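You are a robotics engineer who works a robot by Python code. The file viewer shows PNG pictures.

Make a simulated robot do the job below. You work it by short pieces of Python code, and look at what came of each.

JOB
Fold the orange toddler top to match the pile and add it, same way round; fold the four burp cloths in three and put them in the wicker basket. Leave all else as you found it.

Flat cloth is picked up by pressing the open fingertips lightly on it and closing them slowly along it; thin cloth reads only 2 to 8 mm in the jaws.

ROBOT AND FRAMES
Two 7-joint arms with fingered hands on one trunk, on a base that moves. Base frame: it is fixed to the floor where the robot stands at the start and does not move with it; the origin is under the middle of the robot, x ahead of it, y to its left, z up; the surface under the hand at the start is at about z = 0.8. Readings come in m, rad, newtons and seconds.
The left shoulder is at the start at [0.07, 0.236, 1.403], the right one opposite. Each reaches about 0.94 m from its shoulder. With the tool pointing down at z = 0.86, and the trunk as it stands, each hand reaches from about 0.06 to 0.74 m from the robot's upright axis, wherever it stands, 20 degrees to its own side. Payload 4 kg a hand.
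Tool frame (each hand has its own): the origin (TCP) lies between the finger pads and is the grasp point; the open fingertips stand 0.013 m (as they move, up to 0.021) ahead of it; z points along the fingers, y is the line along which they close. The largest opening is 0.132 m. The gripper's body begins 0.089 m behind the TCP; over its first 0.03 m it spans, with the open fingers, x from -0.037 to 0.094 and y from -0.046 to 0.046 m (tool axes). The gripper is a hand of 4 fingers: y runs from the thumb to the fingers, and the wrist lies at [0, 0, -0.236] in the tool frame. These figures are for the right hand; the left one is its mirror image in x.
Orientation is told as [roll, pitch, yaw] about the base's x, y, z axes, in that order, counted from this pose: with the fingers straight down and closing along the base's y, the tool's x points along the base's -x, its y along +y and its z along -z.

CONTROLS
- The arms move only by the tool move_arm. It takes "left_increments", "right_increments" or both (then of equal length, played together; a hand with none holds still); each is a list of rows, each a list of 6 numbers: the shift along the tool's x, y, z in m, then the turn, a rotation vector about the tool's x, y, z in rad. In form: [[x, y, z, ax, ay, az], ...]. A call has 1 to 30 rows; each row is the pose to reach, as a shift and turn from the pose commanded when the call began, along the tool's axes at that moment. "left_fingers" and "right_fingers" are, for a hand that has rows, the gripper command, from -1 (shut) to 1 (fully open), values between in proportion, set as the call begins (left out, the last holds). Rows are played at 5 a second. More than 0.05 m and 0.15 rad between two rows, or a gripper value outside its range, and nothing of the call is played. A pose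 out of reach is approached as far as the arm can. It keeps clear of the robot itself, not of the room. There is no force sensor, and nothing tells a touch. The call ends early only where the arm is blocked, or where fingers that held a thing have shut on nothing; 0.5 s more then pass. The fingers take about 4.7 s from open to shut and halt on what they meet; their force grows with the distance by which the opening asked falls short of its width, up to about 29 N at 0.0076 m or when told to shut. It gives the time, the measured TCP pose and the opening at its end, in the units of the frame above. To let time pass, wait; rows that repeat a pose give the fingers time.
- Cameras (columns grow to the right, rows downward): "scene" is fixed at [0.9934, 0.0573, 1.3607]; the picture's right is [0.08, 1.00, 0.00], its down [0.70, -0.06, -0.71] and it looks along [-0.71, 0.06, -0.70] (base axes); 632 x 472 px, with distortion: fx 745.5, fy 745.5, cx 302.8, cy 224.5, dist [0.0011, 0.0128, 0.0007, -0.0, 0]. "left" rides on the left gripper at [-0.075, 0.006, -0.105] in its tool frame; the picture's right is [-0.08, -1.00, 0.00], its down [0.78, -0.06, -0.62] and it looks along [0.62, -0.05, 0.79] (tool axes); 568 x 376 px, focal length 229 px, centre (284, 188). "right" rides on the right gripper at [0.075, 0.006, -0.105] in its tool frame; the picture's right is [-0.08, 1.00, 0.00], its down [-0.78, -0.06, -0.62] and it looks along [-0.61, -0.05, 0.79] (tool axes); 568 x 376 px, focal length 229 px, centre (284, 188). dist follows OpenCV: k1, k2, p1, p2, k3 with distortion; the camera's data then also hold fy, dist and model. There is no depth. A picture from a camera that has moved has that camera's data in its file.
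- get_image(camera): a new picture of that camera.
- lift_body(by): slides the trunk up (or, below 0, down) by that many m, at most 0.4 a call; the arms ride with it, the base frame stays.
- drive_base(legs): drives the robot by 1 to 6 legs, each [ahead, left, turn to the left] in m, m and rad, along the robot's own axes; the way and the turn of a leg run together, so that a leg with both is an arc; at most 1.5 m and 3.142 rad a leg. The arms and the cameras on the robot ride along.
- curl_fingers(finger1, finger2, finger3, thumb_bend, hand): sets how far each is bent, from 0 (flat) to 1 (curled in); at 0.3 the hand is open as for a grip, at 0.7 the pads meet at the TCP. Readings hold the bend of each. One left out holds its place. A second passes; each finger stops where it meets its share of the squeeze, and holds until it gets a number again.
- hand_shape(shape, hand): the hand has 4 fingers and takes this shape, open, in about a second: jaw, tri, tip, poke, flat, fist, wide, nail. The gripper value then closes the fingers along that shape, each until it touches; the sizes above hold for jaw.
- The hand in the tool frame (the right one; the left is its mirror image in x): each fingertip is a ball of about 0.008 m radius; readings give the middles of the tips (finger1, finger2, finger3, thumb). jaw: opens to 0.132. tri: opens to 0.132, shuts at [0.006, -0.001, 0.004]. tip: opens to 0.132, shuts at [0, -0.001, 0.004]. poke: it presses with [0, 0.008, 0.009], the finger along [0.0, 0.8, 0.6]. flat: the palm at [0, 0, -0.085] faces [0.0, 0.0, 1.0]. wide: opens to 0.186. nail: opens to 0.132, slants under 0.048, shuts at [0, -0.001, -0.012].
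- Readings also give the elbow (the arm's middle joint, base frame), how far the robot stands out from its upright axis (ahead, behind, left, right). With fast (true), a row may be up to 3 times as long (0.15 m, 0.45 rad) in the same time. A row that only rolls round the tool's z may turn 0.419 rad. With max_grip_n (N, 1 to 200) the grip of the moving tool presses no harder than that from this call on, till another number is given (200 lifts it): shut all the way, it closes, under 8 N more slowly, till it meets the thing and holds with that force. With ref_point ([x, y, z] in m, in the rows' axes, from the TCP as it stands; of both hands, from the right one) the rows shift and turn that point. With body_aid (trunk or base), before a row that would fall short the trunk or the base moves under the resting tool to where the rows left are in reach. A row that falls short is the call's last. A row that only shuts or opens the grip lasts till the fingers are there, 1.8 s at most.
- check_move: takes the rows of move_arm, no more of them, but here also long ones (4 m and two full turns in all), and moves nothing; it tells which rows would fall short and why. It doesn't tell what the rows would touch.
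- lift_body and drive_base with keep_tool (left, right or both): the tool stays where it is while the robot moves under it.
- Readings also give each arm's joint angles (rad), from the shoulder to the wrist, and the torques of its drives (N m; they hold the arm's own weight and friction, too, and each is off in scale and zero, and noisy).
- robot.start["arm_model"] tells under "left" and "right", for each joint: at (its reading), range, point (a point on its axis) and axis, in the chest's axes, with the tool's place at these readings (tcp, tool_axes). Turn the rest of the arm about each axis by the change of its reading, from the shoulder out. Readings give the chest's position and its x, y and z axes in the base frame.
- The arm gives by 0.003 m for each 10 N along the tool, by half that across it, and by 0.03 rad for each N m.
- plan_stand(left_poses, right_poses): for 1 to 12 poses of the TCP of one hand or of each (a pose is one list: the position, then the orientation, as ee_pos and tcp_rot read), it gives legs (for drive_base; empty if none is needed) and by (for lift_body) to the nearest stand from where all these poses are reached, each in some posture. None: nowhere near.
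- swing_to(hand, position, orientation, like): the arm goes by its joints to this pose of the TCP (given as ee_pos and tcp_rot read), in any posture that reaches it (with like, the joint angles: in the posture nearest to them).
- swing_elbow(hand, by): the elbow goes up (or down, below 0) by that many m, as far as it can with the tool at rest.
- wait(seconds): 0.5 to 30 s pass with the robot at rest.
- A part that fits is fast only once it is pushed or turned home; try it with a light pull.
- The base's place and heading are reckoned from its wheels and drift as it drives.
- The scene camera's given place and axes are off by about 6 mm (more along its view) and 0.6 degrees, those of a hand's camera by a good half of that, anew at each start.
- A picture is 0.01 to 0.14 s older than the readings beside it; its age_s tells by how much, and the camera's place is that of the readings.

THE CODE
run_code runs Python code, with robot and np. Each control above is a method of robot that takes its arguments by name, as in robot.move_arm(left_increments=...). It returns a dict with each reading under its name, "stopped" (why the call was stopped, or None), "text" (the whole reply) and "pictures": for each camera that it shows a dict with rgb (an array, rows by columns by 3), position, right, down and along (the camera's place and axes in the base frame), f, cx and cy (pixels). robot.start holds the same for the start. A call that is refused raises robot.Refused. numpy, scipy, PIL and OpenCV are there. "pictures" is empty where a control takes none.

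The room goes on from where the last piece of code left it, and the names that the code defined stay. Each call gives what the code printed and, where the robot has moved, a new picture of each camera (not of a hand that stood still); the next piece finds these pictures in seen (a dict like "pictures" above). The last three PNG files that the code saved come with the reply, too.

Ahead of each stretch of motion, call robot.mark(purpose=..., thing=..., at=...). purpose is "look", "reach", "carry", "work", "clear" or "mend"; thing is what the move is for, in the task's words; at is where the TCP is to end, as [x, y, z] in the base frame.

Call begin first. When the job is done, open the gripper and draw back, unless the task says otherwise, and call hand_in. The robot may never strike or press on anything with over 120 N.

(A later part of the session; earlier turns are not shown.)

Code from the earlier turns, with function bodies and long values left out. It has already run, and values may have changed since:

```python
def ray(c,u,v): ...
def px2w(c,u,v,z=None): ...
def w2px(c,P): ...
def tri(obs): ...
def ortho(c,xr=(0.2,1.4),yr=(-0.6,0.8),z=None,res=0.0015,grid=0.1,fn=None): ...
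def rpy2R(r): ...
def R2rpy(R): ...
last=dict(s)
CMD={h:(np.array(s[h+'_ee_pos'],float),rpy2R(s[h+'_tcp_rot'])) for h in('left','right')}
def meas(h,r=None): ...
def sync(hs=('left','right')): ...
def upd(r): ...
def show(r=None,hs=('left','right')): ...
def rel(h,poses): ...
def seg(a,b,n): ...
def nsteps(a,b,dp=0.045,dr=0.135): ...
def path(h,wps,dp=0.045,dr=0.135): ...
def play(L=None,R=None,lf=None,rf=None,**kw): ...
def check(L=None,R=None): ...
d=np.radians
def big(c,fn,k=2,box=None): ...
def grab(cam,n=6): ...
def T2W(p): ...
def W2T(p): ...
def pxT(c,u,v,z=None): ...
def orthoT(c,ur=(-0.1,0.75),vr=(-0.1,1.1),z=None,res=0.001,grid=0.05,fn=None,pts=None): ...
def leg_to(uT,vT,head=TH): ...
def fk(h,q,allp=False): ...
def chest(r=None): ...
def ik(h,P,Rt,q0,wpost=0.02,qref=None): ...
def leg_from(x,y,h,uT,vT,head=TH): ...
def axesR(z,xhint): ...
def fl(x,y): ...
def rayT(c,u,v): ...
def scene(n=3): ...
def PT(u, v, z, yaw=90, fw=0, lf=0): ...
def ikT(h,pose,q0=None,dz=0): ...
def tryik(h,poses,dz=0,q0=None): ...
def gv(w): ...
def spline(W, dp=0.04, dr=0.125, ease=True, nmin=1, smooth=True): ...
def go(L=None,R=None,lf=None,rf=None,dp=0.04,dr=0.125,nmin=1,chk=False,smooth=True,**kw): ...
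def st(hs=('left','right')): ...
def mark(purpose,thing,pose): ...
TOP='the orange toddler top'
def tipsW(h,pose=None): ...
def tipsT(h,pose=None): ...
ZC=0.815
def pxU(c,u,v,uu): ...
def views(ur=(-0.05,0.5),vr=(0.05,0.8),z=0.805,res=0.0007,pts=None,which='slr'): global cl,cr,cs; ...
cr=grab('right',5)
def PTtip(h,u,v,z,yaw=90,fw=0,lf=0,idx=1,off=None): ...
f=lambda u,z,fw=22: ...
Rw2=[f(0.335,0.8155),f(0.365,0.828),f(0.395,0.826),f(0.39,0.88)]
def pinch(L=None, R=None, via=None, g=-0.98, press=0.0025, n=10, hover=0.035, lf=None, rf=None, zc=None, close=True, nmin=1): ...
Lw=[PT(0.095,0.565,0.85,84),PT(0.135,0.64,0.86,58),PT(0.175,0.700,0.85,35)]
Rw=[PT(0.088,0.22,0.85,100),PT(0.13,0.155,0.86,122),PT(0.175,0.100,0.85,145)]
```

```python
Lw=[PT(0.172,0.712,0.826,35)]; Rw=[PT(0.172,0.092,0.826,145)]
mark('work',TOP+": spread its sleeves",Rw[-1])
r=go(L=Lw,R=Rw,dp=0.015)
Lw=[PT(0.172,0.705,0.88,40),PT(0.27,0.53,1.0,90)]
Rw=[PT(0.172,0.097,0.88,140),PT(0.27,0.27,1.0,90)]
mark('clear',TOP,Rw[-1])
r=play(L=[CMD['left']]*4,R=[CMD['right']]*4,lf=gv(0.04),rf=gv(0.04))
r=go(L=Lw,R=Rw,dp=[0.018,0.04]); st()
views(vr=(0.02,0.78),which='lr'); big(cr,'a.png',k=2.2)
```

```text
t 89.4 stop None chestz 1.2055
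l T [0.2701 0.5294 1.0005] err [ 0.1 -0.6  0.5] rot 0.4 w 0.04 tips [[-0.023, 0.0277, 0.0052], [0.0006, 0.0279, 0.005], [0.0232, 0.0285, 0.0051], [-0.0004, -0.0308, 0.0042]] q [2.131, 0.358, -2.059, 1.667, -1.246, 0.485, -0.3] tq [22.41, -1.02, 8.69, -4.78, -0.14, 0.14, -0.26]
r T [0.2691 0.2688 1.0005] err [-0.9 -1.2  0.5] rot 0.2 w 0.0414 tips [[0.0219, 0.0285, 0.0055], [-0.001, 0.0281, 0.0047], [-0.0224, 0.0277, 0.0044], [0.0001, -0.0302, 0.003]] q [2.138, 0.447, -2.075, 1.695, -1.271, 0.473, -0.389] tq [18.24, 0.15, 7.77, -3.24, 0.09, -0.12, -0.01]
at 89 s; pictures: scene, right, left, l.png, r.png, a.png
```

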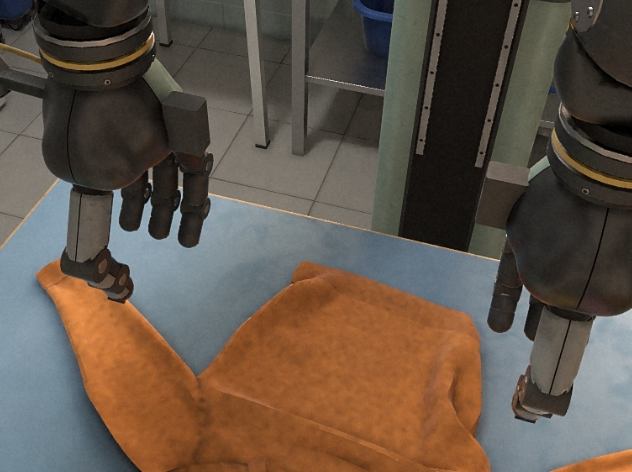

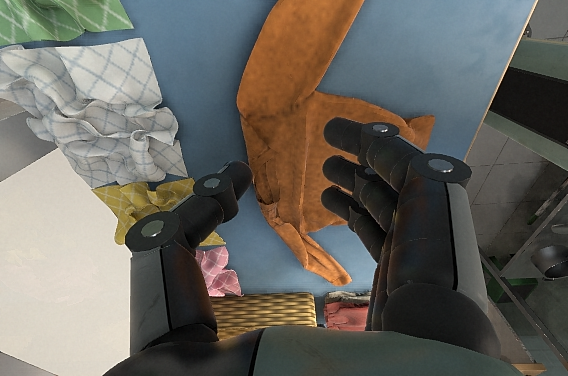

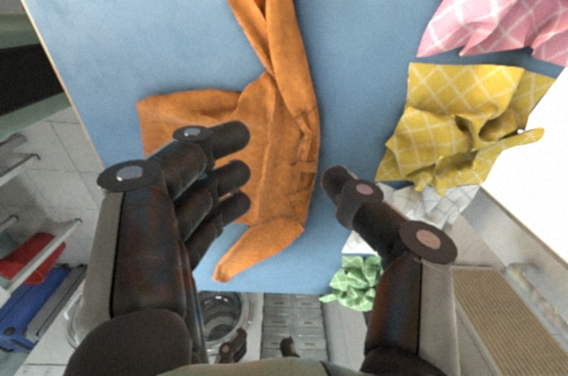

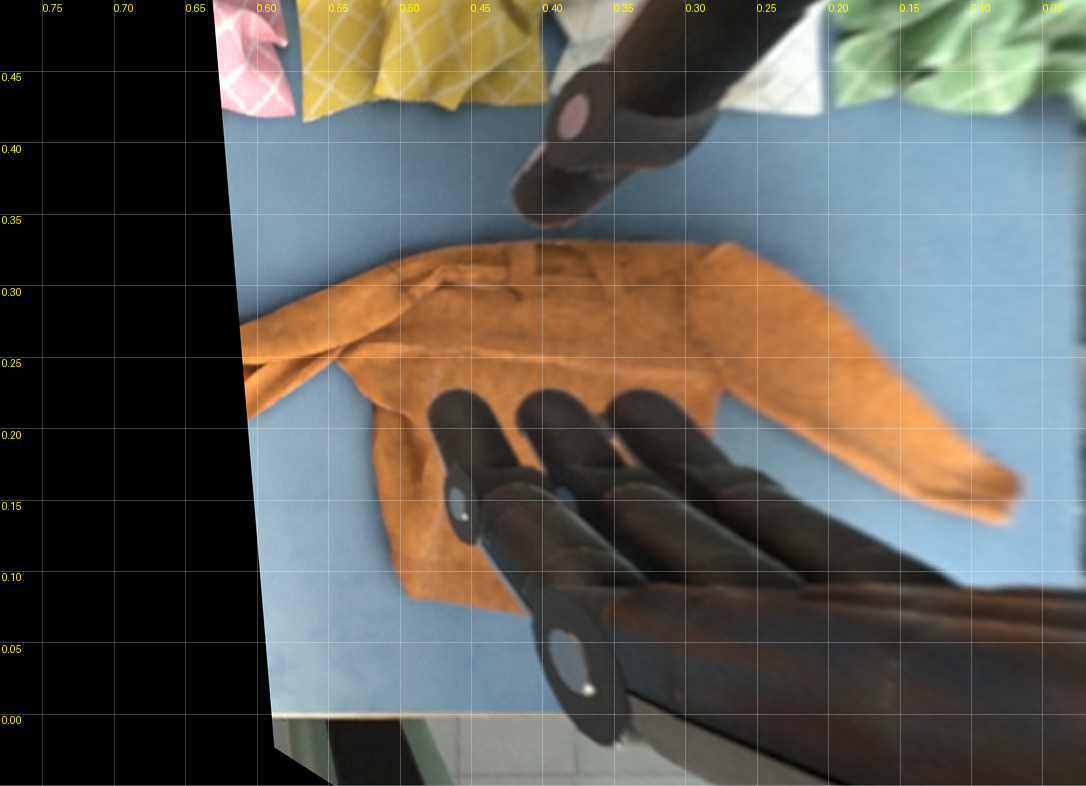

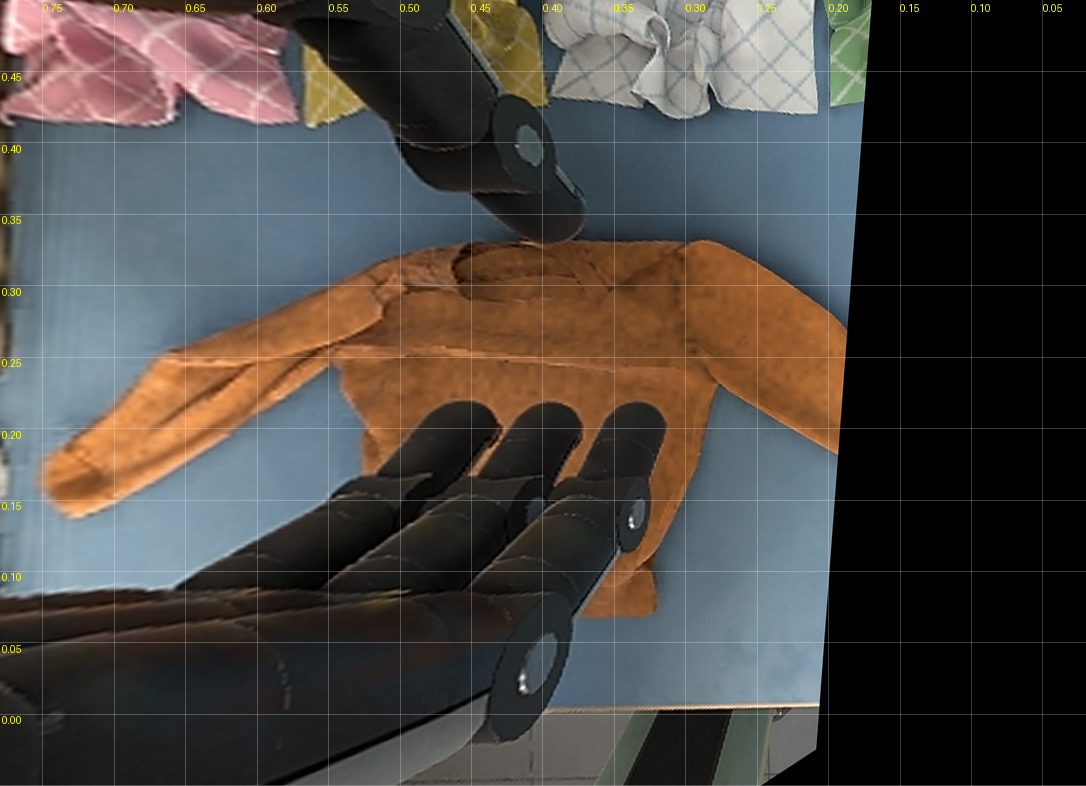

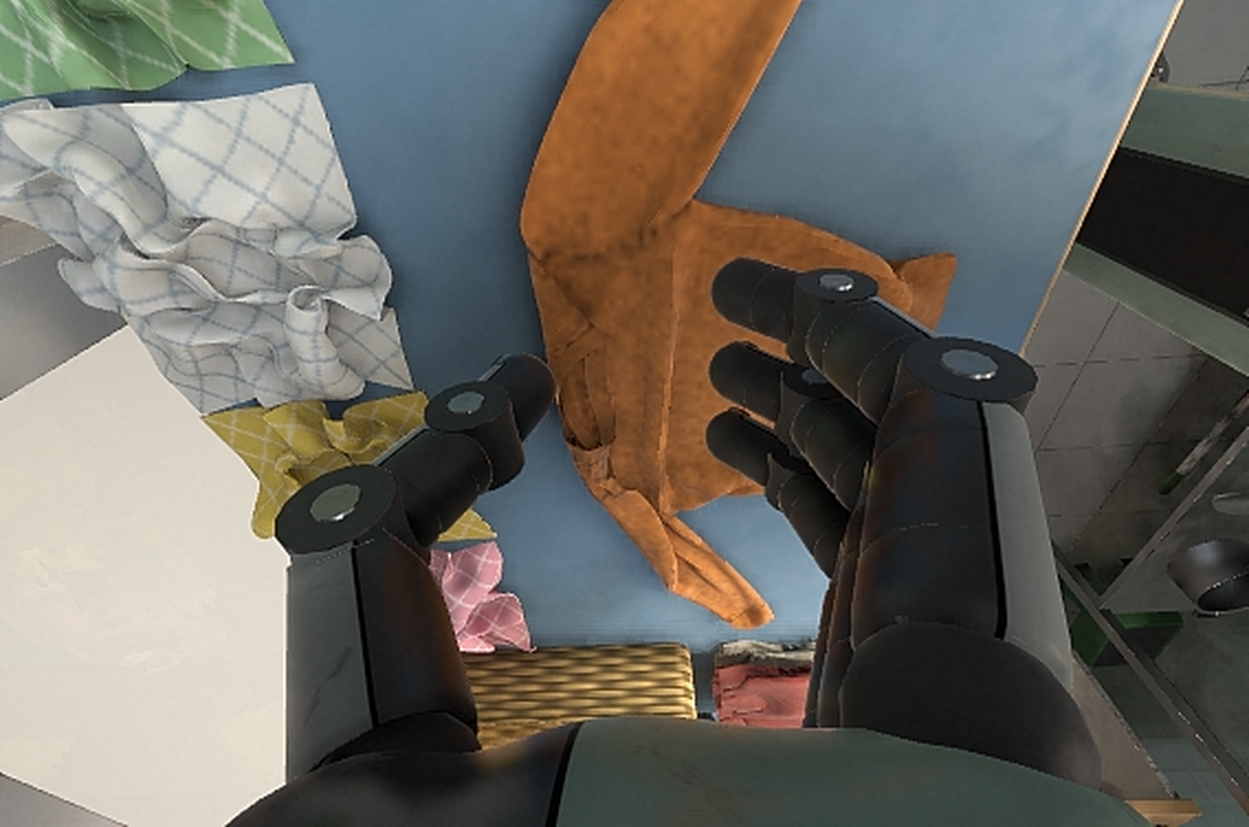

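```python
cr=grab('right',6); cl=grab('left',10)
orthoT(cr,(0.2,0.38),(0.25,0.70),0.812,0.0004,fn='a.png',grid=0.025)
orthoT(cl,(0.2,0.38),(0.25,0.70),0.812,0.0004,fn='b.png',grid=0.025)
```

```text
at 89 s; pictures: a.png, b.png
```

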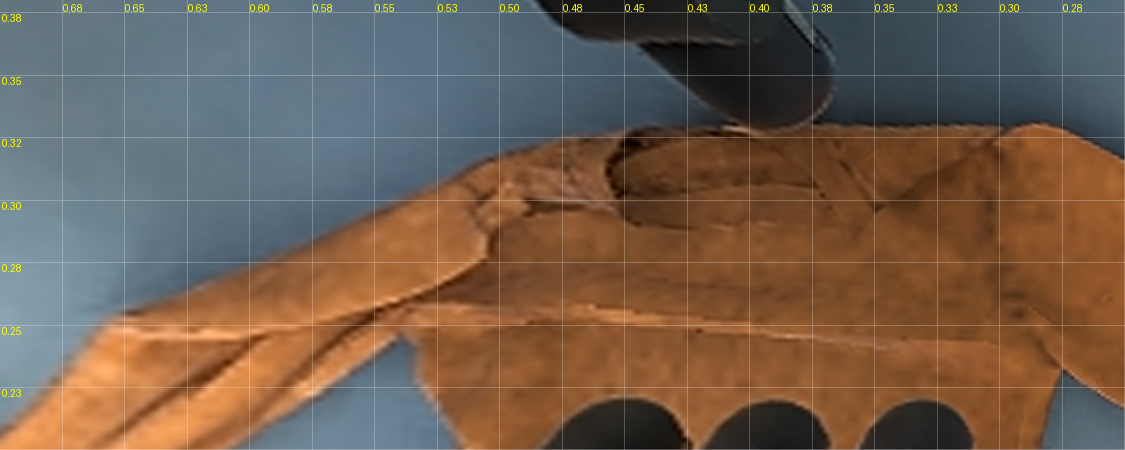

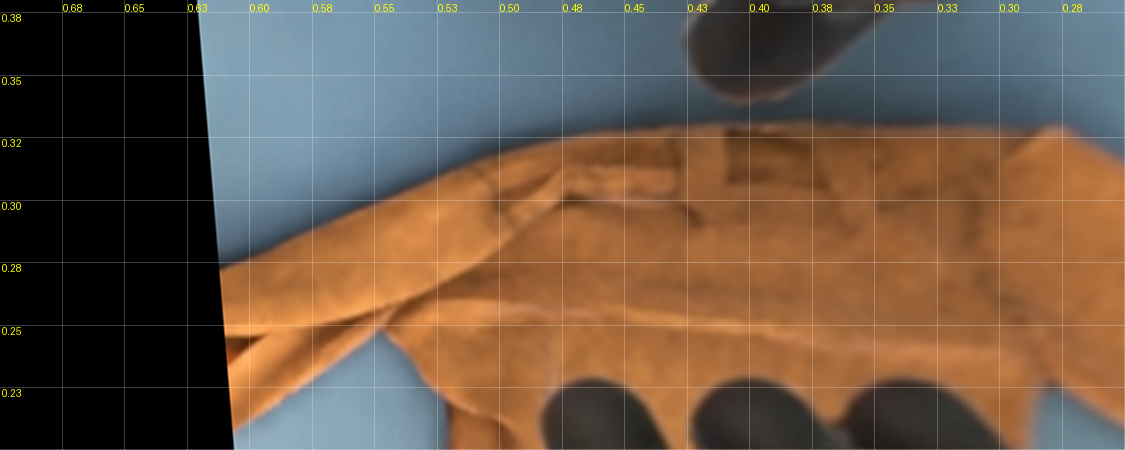

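```python
def dirv(yaw): # direction from the fingers to the thumb, table axes
    return np.array([np.sin(d(yaw)),-np.cos(d(yaw))])
tl=np.array([0.286,0.516]); tr=np.array([0.302,0.366]); yl,yr=105,90
cL=tl-0.021*dirv(yl); cR=tr-0.021*dirv(yr)
mark('mend',TOP+": its collar",PT(*cR,0.814))
r=pinch(L=(*cL,yl),R=(*cR,yr),lf=gv(0.02),rf=gv(0.02),press=0.0005,close=False); st()
```

```text
t 91.6 stop None chestz 1.2053
l T [0.267  0.5097 0.8162] err [ 1.3 -0.9  1.7] rot 0.1 w 0.0204 tips [[-0.0234, 0.018, 0.0058], [-0.0001, 0.0176, 0.0043], [0.0229, 0.0182, 0.005], [-0.0004, -0.0195, 0.0032]] q [1.775, 0.286, -2.129, 1.583, -1.066, 0.187, -0.014] tq [21.43, -1.88, 8.18, -1.67, 0.21, 0.06, -0.24]
r T [0.2807 0.3655 0.8162] err [-0.3 -0.5  1.7] rot 0.2 w 0.0202 tips [[0.0225, 0.0177, 0.0045], [0.0003, 0.0174, 0.0049], [-0.0227, 0.0175, 0.0052], [-0.0002, -0.0201, 0.0044]] q [1.765, 0.169, -2.133, 1.464, -1.061, 0.241, -0.274] tq [19.06, 1.18, 6.82, -1.45, 0.11, 0.08, 0.06]
at 92 s; pictures: scene, right, left
```

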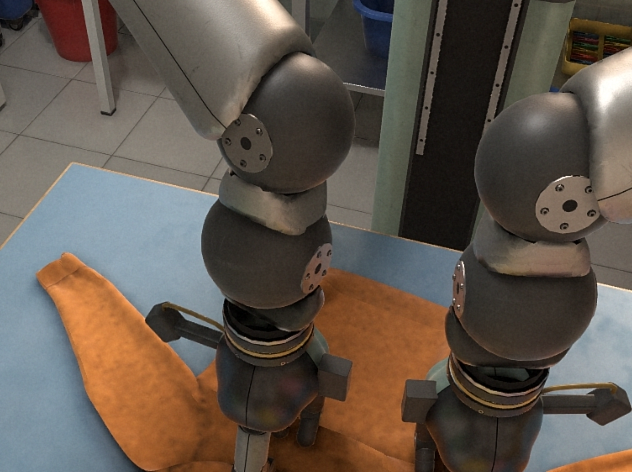

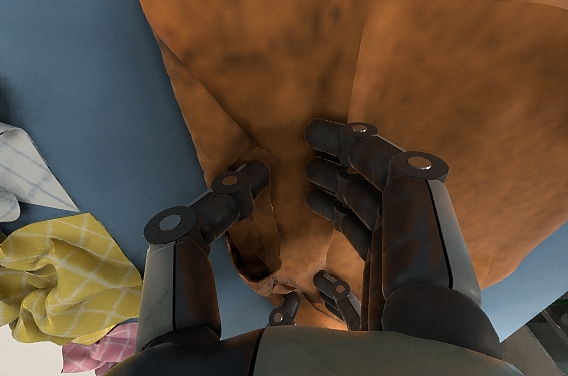

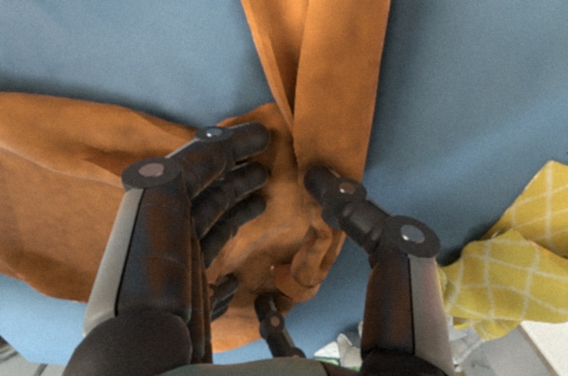

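```python
n=14
Lr=[PT(*(cL+dirv(yl)*0.039*(i+1)/n),0.8135,yl) for i in range(n)]
Rr=[PT(*(cR+dirv(yr)*0.039*(i+1)/n),0.8135,yr) for i in range(n)]
mark('mend',TOP+": its collar",Rr[-1])
r=play(L=Lr,R=Rr,lf=gv(0.098),rf=gv(0.098)); st()
```

```text
t 95.1 stop None chestz 1.2051
l T [0.3037 0.5199 0.8146] err [ 0.3 -0.8  1.1] rot 0.5 w 0.0981 tips [[-0.023, 0.0581, 0.0053], [-0.0003, 0.0569, 0.0048], [0.0239, 0.0574, 0.0057], [0.0006, -0.058, 0.0036]] q [1.759, 0.253, -2.152, 1.422, -1.063, 0.262, -0.122] tq [23.04, -1.15, 7.19, -2.35, 0.03, -0.59, -0.17]
r T [0.3196 0.3655 0.8143] err [-0.4 -0.5  0.8] rot 0.3 w 0.0979 tips [[0.0225, 0.0577, 0.0055], [-0.0001, 0.0563, 0.0045], [-0.0232, 0.0572, 0.0047], [-0.0001, -0.0578, 0.0042]] q [1.74, 0.103, -2.164, 1.267, -1.061, 0.326, -0.38] tq [22.04, 1.32, 6.69, -2.06, 0.03, -0.21, 0.12]
at 95 s; pictures: scene, right, left
```

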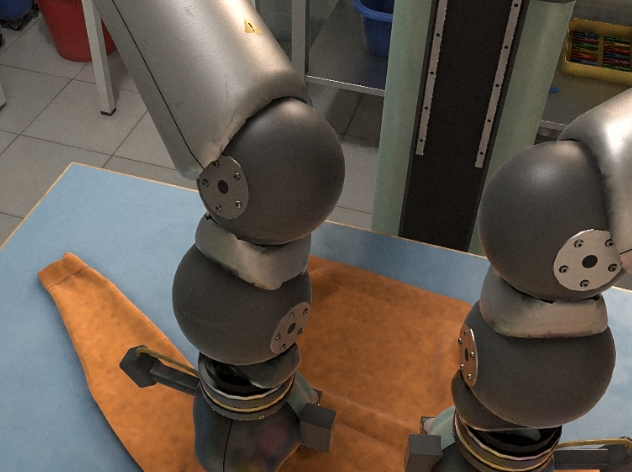

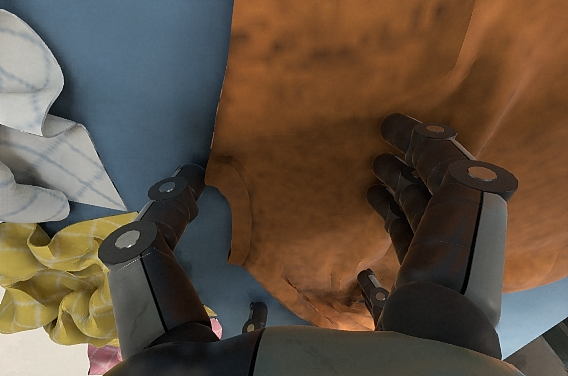

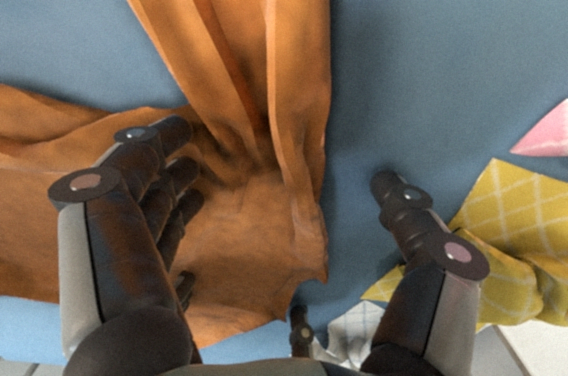

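```python
Lw=[PT(0.30,0.52,0.87,103),PT(0.17,0.56,0.97,90)]
Rw=[PT(0.315,0.363,0.87,90),PT(0.17,0.25,0.97,90)]
mark('reach',TOP+": its hem",Rw[-1])
r=go(L=Lw,R=Rw,dp=[0.02,0.04]); st()
views(vr=(0.02,0.78))
```

```text
t 97.7 stop None chestz 1.2048
l T [0.1702 0.5592 0.97  ] err [ 0.2 -0.8 -0. ] rot 0.5 w 0.0974 tips [[-0.0226, 0.0575, 0.0054], [0.0011, 0.0557, 0.0053], [0.0239, 0.0574, 0.0057], [-0.0002, -0.0597, 0.004]] q [2.149, 0.564, -2.025, 2.11, -1.21, 0.34, -0.065] tq [18.22, -2.91, 9.2, -3.74, -0.09, 0.12, -0.17]
r T [0.1695 0.2484 0.9704] err [-0.5 -1.6  0.4] rot 0.3 w 0.0979 tips [[0.0225, 0.0577, 0.0055], [-0.0001, 0.0563, 0.0045], [-0.0232, 0.0572, 0.0047], [-0.0001, -0.0578, 0.0042]] q [2.136, 0.649, -2.014, 2.121, -1.265, 0.33, -0.157] tq [15.22, -2.08, 7.61, -2.42, -0.08, 0.1, 0.02]
at 98 s; pictures: scene, right, left, s.png, l.png, r.png
```

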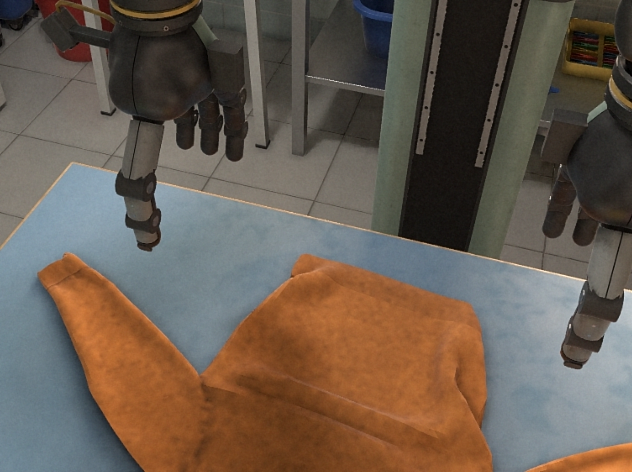

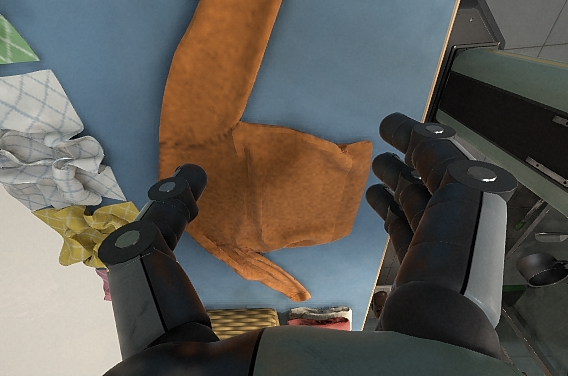

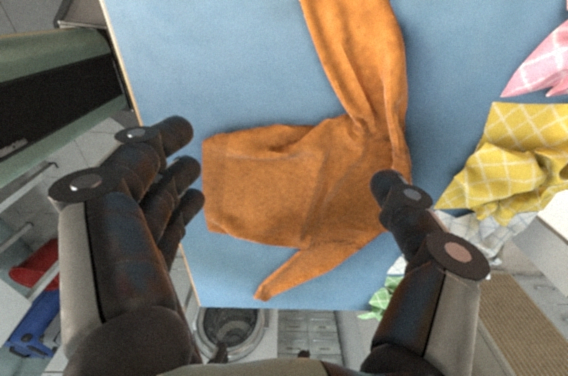

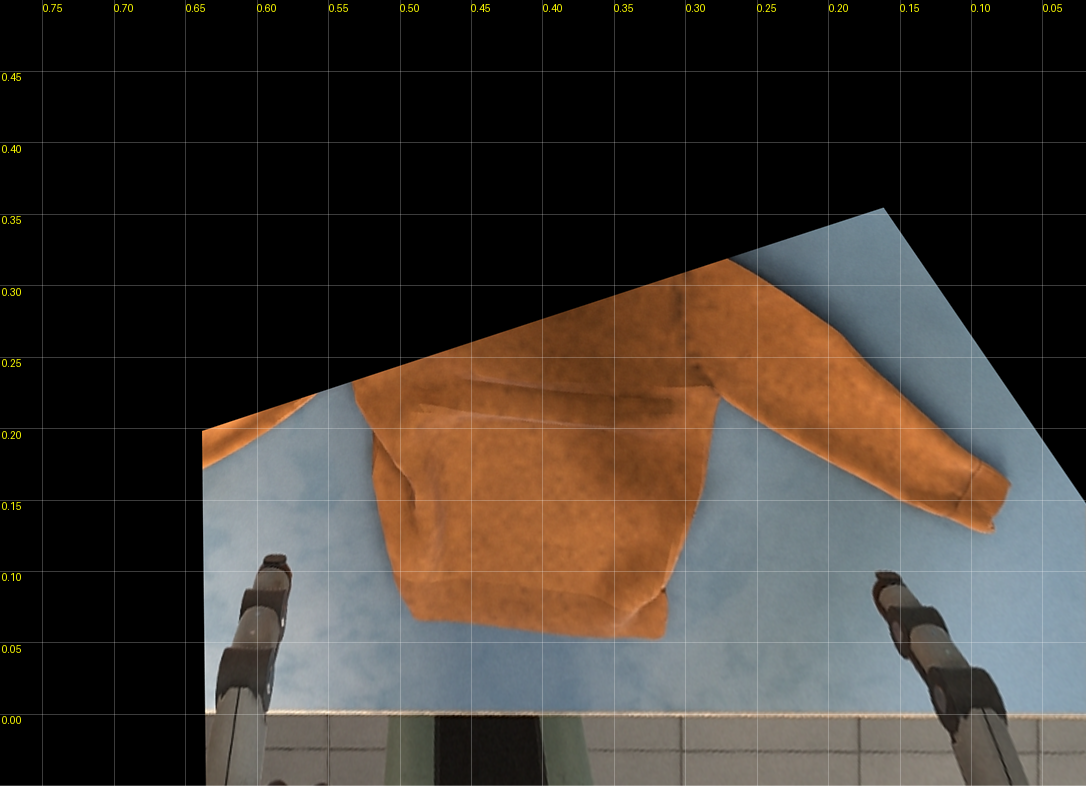

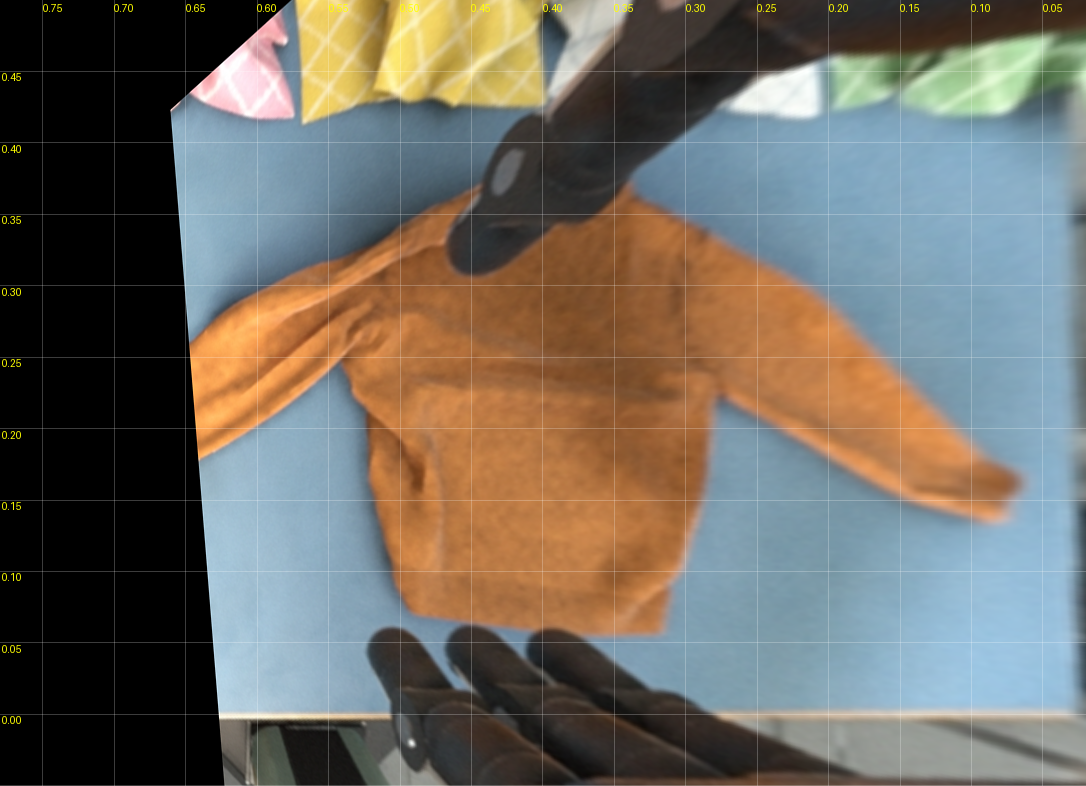

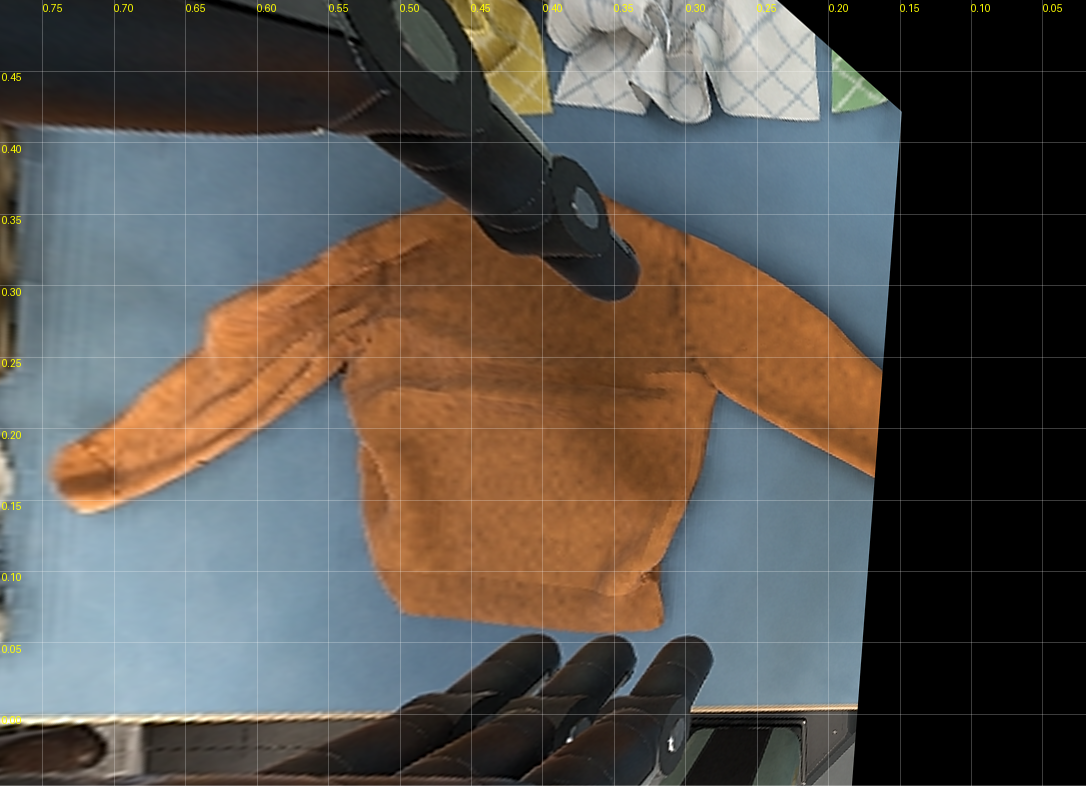

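```python
mark('reach',TOP+": its hem",PT(0.07,0.35,0.8125))
upd(robot.hand_shape(shape='tip',hand='left')); upd(robot.hand_shape(shape='tip',hand='right'))
st()
r=go(L=[PT(0.10,0.49,0.90,90,0,-6),PT(0.08,0.462,0.845,90,0,-8)],R=[PT(0.09,0.32,0.90,90,0,6),PT(0.07,0.350,0.845,90,0,8)],lf=gv(0.036),rf=gv(0.036),nmin=17); st()
```

```text
t 99.5 stop None chestz 1.2048
l T [0.1705 0.5595 0.97  ] err [ 0.5 -0.5 -0. ] rot 0.4 w 0.131 tips [[-0.0236, 0.1032, -0.0108], [0.0002, 0.0745, 0.0053], [0.0234, 0.1039, -0.0121], [0.0005, -0.0761, 0.0048]] q [2.149, 0.564, -2.025, 2.108, -1.211, 0.342, -0.066] tq [18.22, -3.12, 8.99, -3.04, 0.09, 0.07, -0.22]
r T [0.1695 0.2486 0.9701] err [-0.5 -1.4  0.1] rot 0.2 w 0.1316 tips [[0.0233, 0.097, -0.0074], [0.0004, 0.0744, 0.0045], [-0.0222, 0.1012, -0.0103], [0.0001, -0.075, 0.0039]] q [2.136, 0.648, -2.014, 2.119, -1.267, 0.332, -0.157] tq [15.55, -1.72, 7.8, -2.25, 0.01, 0.01, 0.07]
t 103.3 stop None chestz 1.2053
l T [0.0811 0.4611 0.845 ] err [ 1.1 -0.9  0. ] rot 0.1 w 0.0372 tips [[-0.0228, 0.1036, -0.0136], [0.0001, 0.0251, 0.0046], [0.0225, 0.1011, -0.0114], [0.0001, -0.0285, 0.0023]] q [1.824, 0.379, -2.03, 2.248, -1.009, -0.07, 0.232] tq [18.87, -0.55, 8.78, 1.63, 0.38, 0.08, -0.15]
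r T [0.07   0.3487 0.8446] err [-0.  -1.3 -0.4] rot 0.3 w 0.0357 tips [[0.0234, 0.1021, -0.012], [0.0002, 0.0261, 0.0053], [-0.023, 0.098, -0.0079], [-0.0005, -0.0269, 0.0041]] q [1.815, 0.471, -2.035, 2.32, -1.035, -0.101, 0.197] tq [14.95, 0.44, 7.07, 0.82, 0.34, 0.0, 0.01]
at 103 s; pictures: scene, right, left
```

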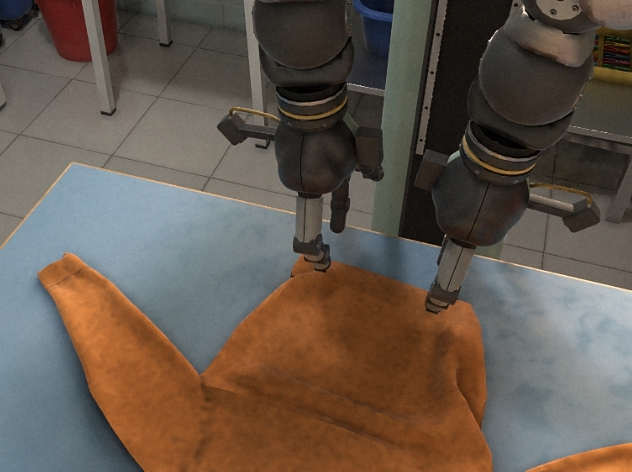

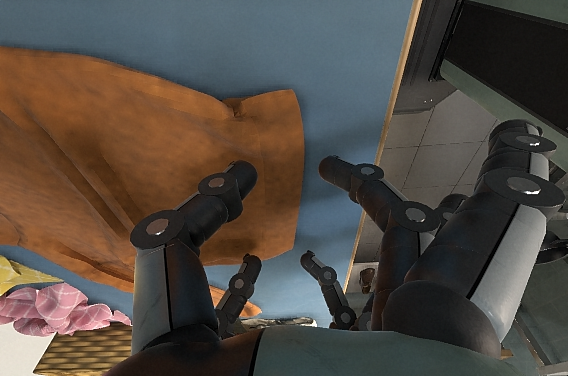

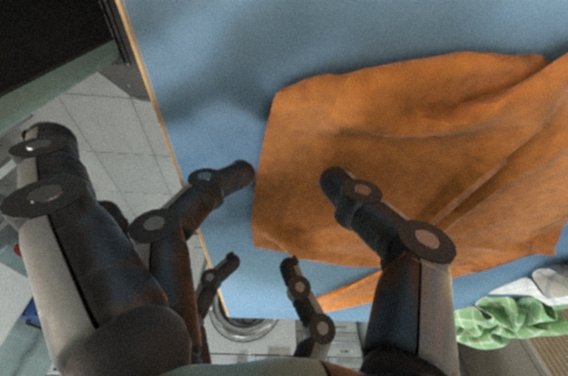

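```python
pl=PT(0.078,0.462,0.8125,90,0,-8); pr=PT(0.069,0.350,0.8125,90,0,8)
r=go(L=[pl],R=[pr],dp=0.015)
r=play(L=[pl]*7,R=[pr]*7,lf=-1,rf=-1); st()
Lw=[PT(0.083,0.462,0.86,90,0,-8),PT(0.115,0.464,0.92,90,0,-8)]
Rw=[PT(0.074,0.350,0.86,90,0,8),PT(0.106,0.348,0.92,90,0,8)]
mark('mend',TOP+": its hem corners",Rw[-1])
r=go(L=Lw,R=Rw,dp=0.022); st()
```

```text
t 108.5 stop None chestz 1.206
l T [0.0791 0.4603 0.8152] err [ 1.1 -1.7  2.7] rot 0.1 w 0.0 tips [[-0.0234, 0.0796, 0.0031], [0.0, 0.006, 0.0059], [0.0231, 0.0866, -0.0001], [-0.0005, -0.0102, 0.0032]] q [1.766, 0.358, -2.082, 2.211, -0.969, -0.14, 0.197] tq [15.92, -1.75, 5.77, 1.35, -0.13, 0.26, -0.14]
r T [0.0694 0.3492 0.8151] err [ 0.4 -0.8  2.6] rot 0.3 w 0.0 tips [[0.0227, 0.0778, 0.0041], [0.0005, 0.005, 0.0056], [-0.0226, 0.08, 0.0029], [0.0004, -0.0119, 0.0026]] q [1.754, 0.452, -2.087, 2.279, -0.991, -0.176, 0.152] tq [13.37, -0.24, 5.23, 1.53, 0.04, 0.29, 0.08]
t 111.1 stop None chestz 1.2056
l T [0.1158 0.4633 0.9198] err [ 0.8 -0.7 -0.2] rot 0.3 w 0.0 tips [[-0.0223, 0.076, 0.0029], [0.0, 0.006, 0.0059], [0.0229, 0.077, 0.0041], [-0.0007, -0.0114, 0.0042]] q [1.984, 0.442, -1.948, 2.215, -1.051, 0.155, 0.194] tq [17.94, -1.53, 8.91, -1.69, 0.29, 0.08, -0.17]
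r T [0.1055 0.3461 0.9197] err [-0.5 -1.9 -0.3] rot 0.2 w 0.0 tips [[0.0229, 0.0776, 0.0037], [0.0005, 0.005, 0.0056], [-0.0222, 0.0765, 0.0044], [0.0006, -0.0116, 0.0041]] q [1.988, 0.525, -1.95, 2.283, -1.08, 0.143, 0.162] tq [14.91, -0.03, 7.43, -1.2, 0.25, -0.01, 0.07]
at 111 s; pictures: scene, right, left
```

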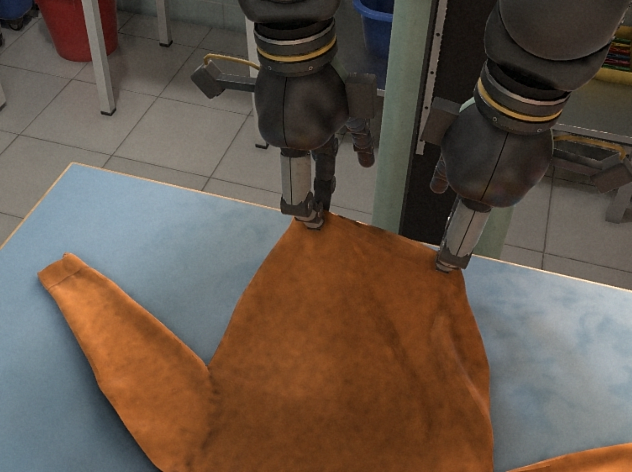

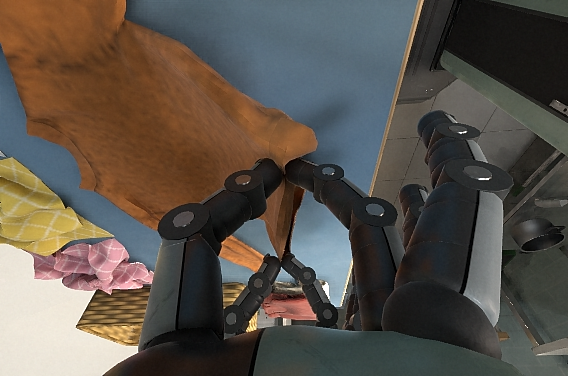

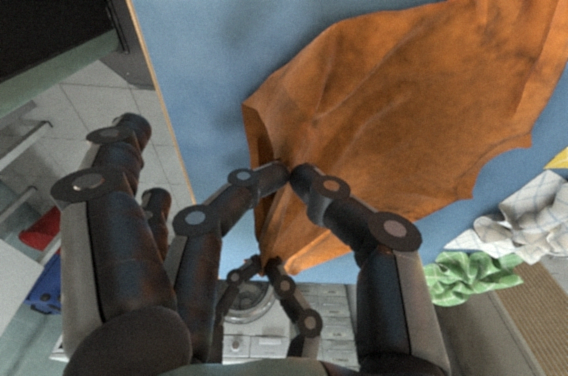

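```python
cr=grab('right',4); cl=grab('left',6)
big(cr,'a.png',k=4,box=(100,0,380,290)); big(cl,'b.png',k=4,box=(200,0,480,290))
```

```text
at 111 s; pictures: a.png, b.png
```

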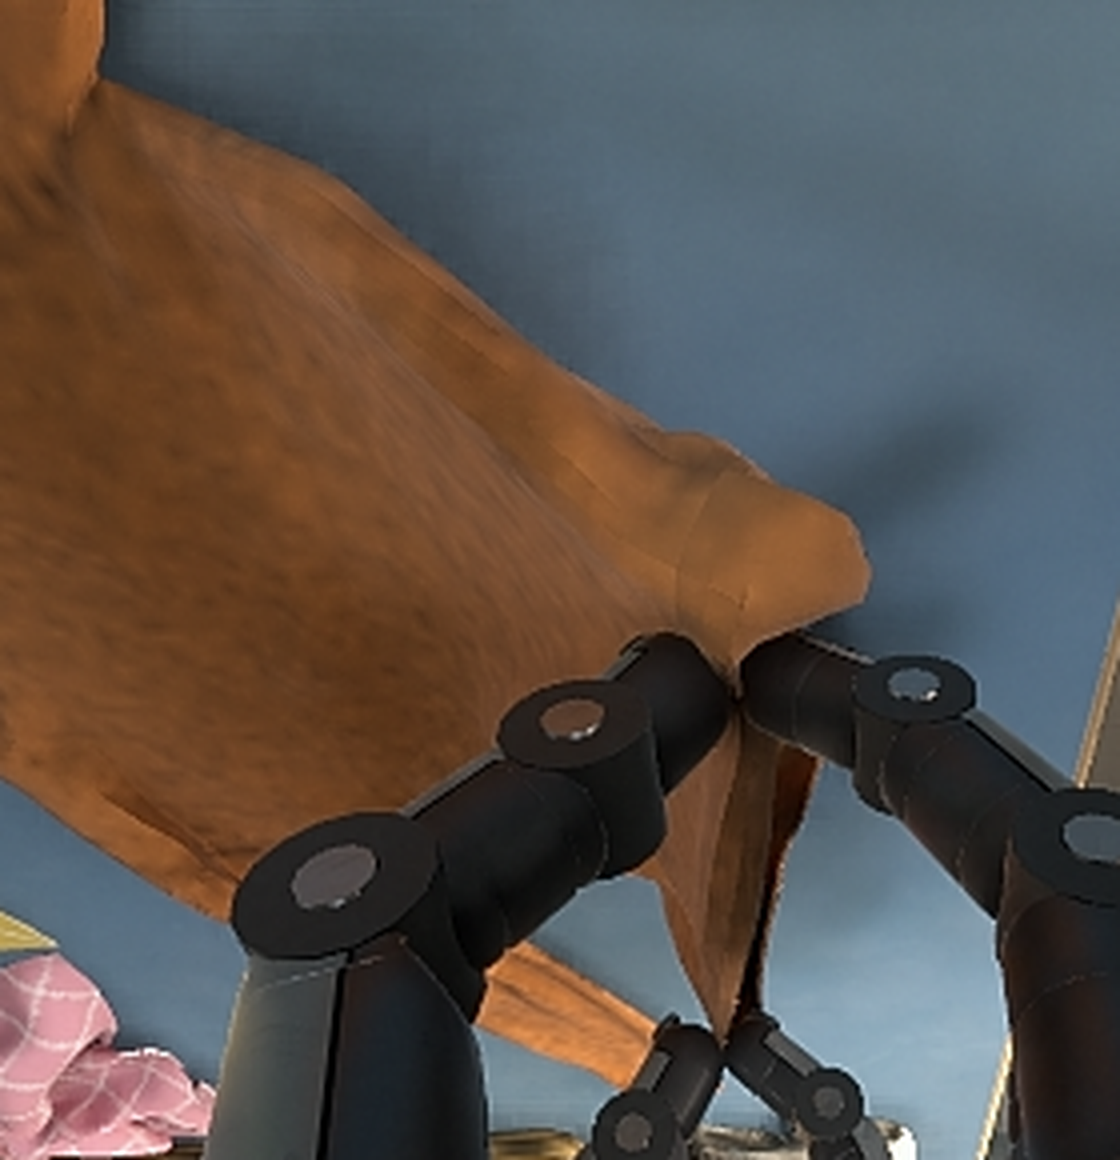

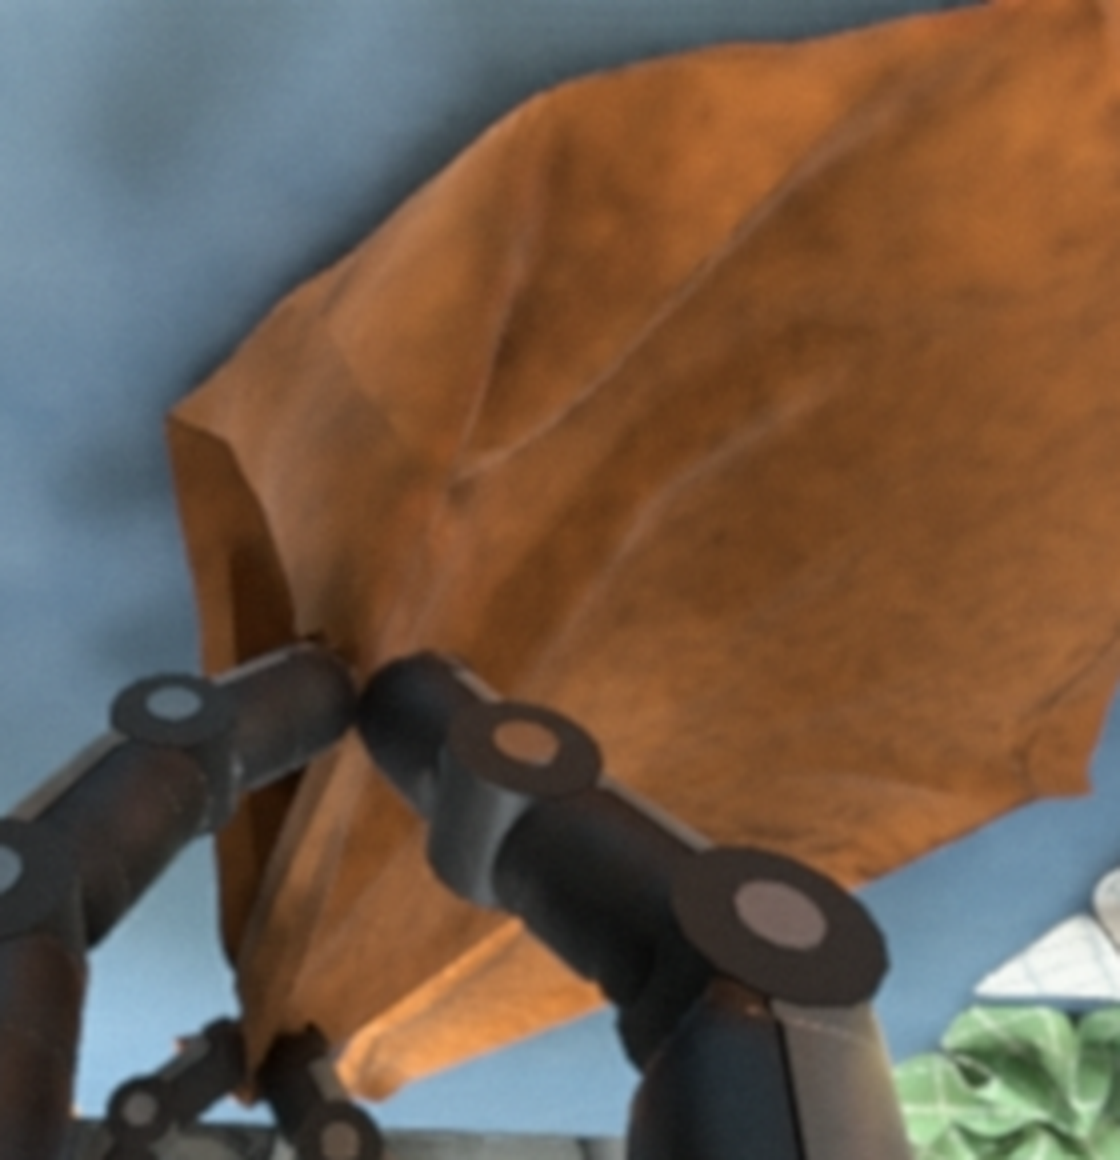

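```python
Lw=[PT(0.085,0.464,0.868,90,0,-8),PT(0.066,0.464,0.823,90,0,-8)]
Rw=[PT(0.077,0.348,0.868,90,0,8),PT(0.058,0.348,0.823,90,0,8)]
mark('mend',TOP+": its hem corners",Rw[-1])
r=go(L=Lw,R=Rw,dp=0.018)
Lw=[PT(0.066,0.47,0.87,90,0,-6),PT(0.13,0.58,0.95,90)]
Rw=[PT(0.058,0.342,0.87,90,0,6),PT(0.13,0.20,0.95,90)]
mark('clear',TOP,Rw[-1])
r=play(L=[CMD['left']]*3,R=[CMD['right']]*3,lf=gv(0.036),rf=gv(0.036))
r=go(L=Lw,R=Rw,dp=[0.018,0.04]); st()
views(vr=(0.02,0.78))
```

```text
t 117.7 stop None chestz 1.2063
l T [0.1302 0.579  0.95  ] err [ 0.2 -1.   0. ] rot 0.6 w 0.0364 tips [[-0.023, 0.0985, -0.0083], [0.0005, 0.0254, 0.0053], [0.023, 0.1034, -0.012], [0.0006, -0.0287, 0.0038]] q [2.136, 0.651, -2.04, 2.267, -1.197, 0.265, -0.005] tq [16.51, -3.47, 8.29, -2.2, 0.08, 0.07, -0.2]
r T [0.1293 0.1995 0.9497] err [-0.7 -0.5 -0.3] rot 0.3 w 0.0385 tips [[0.0227, 0.1021, -0.012], [-0.0002, 0.0263, 0.0045], [-0.0232, 0.1022, -0.0125], [0.0002, -0.0283, 0.0028]] q [2.164, 0.826, -2.086, 2.288, -1.264, 0.25, -0.178] tq [13.88, -2.94, 7.44, -1.53, -0.08, 0.06, 0.12]
at 118 s; pictures: scene, right, left, s.png, l.png, r.png
```

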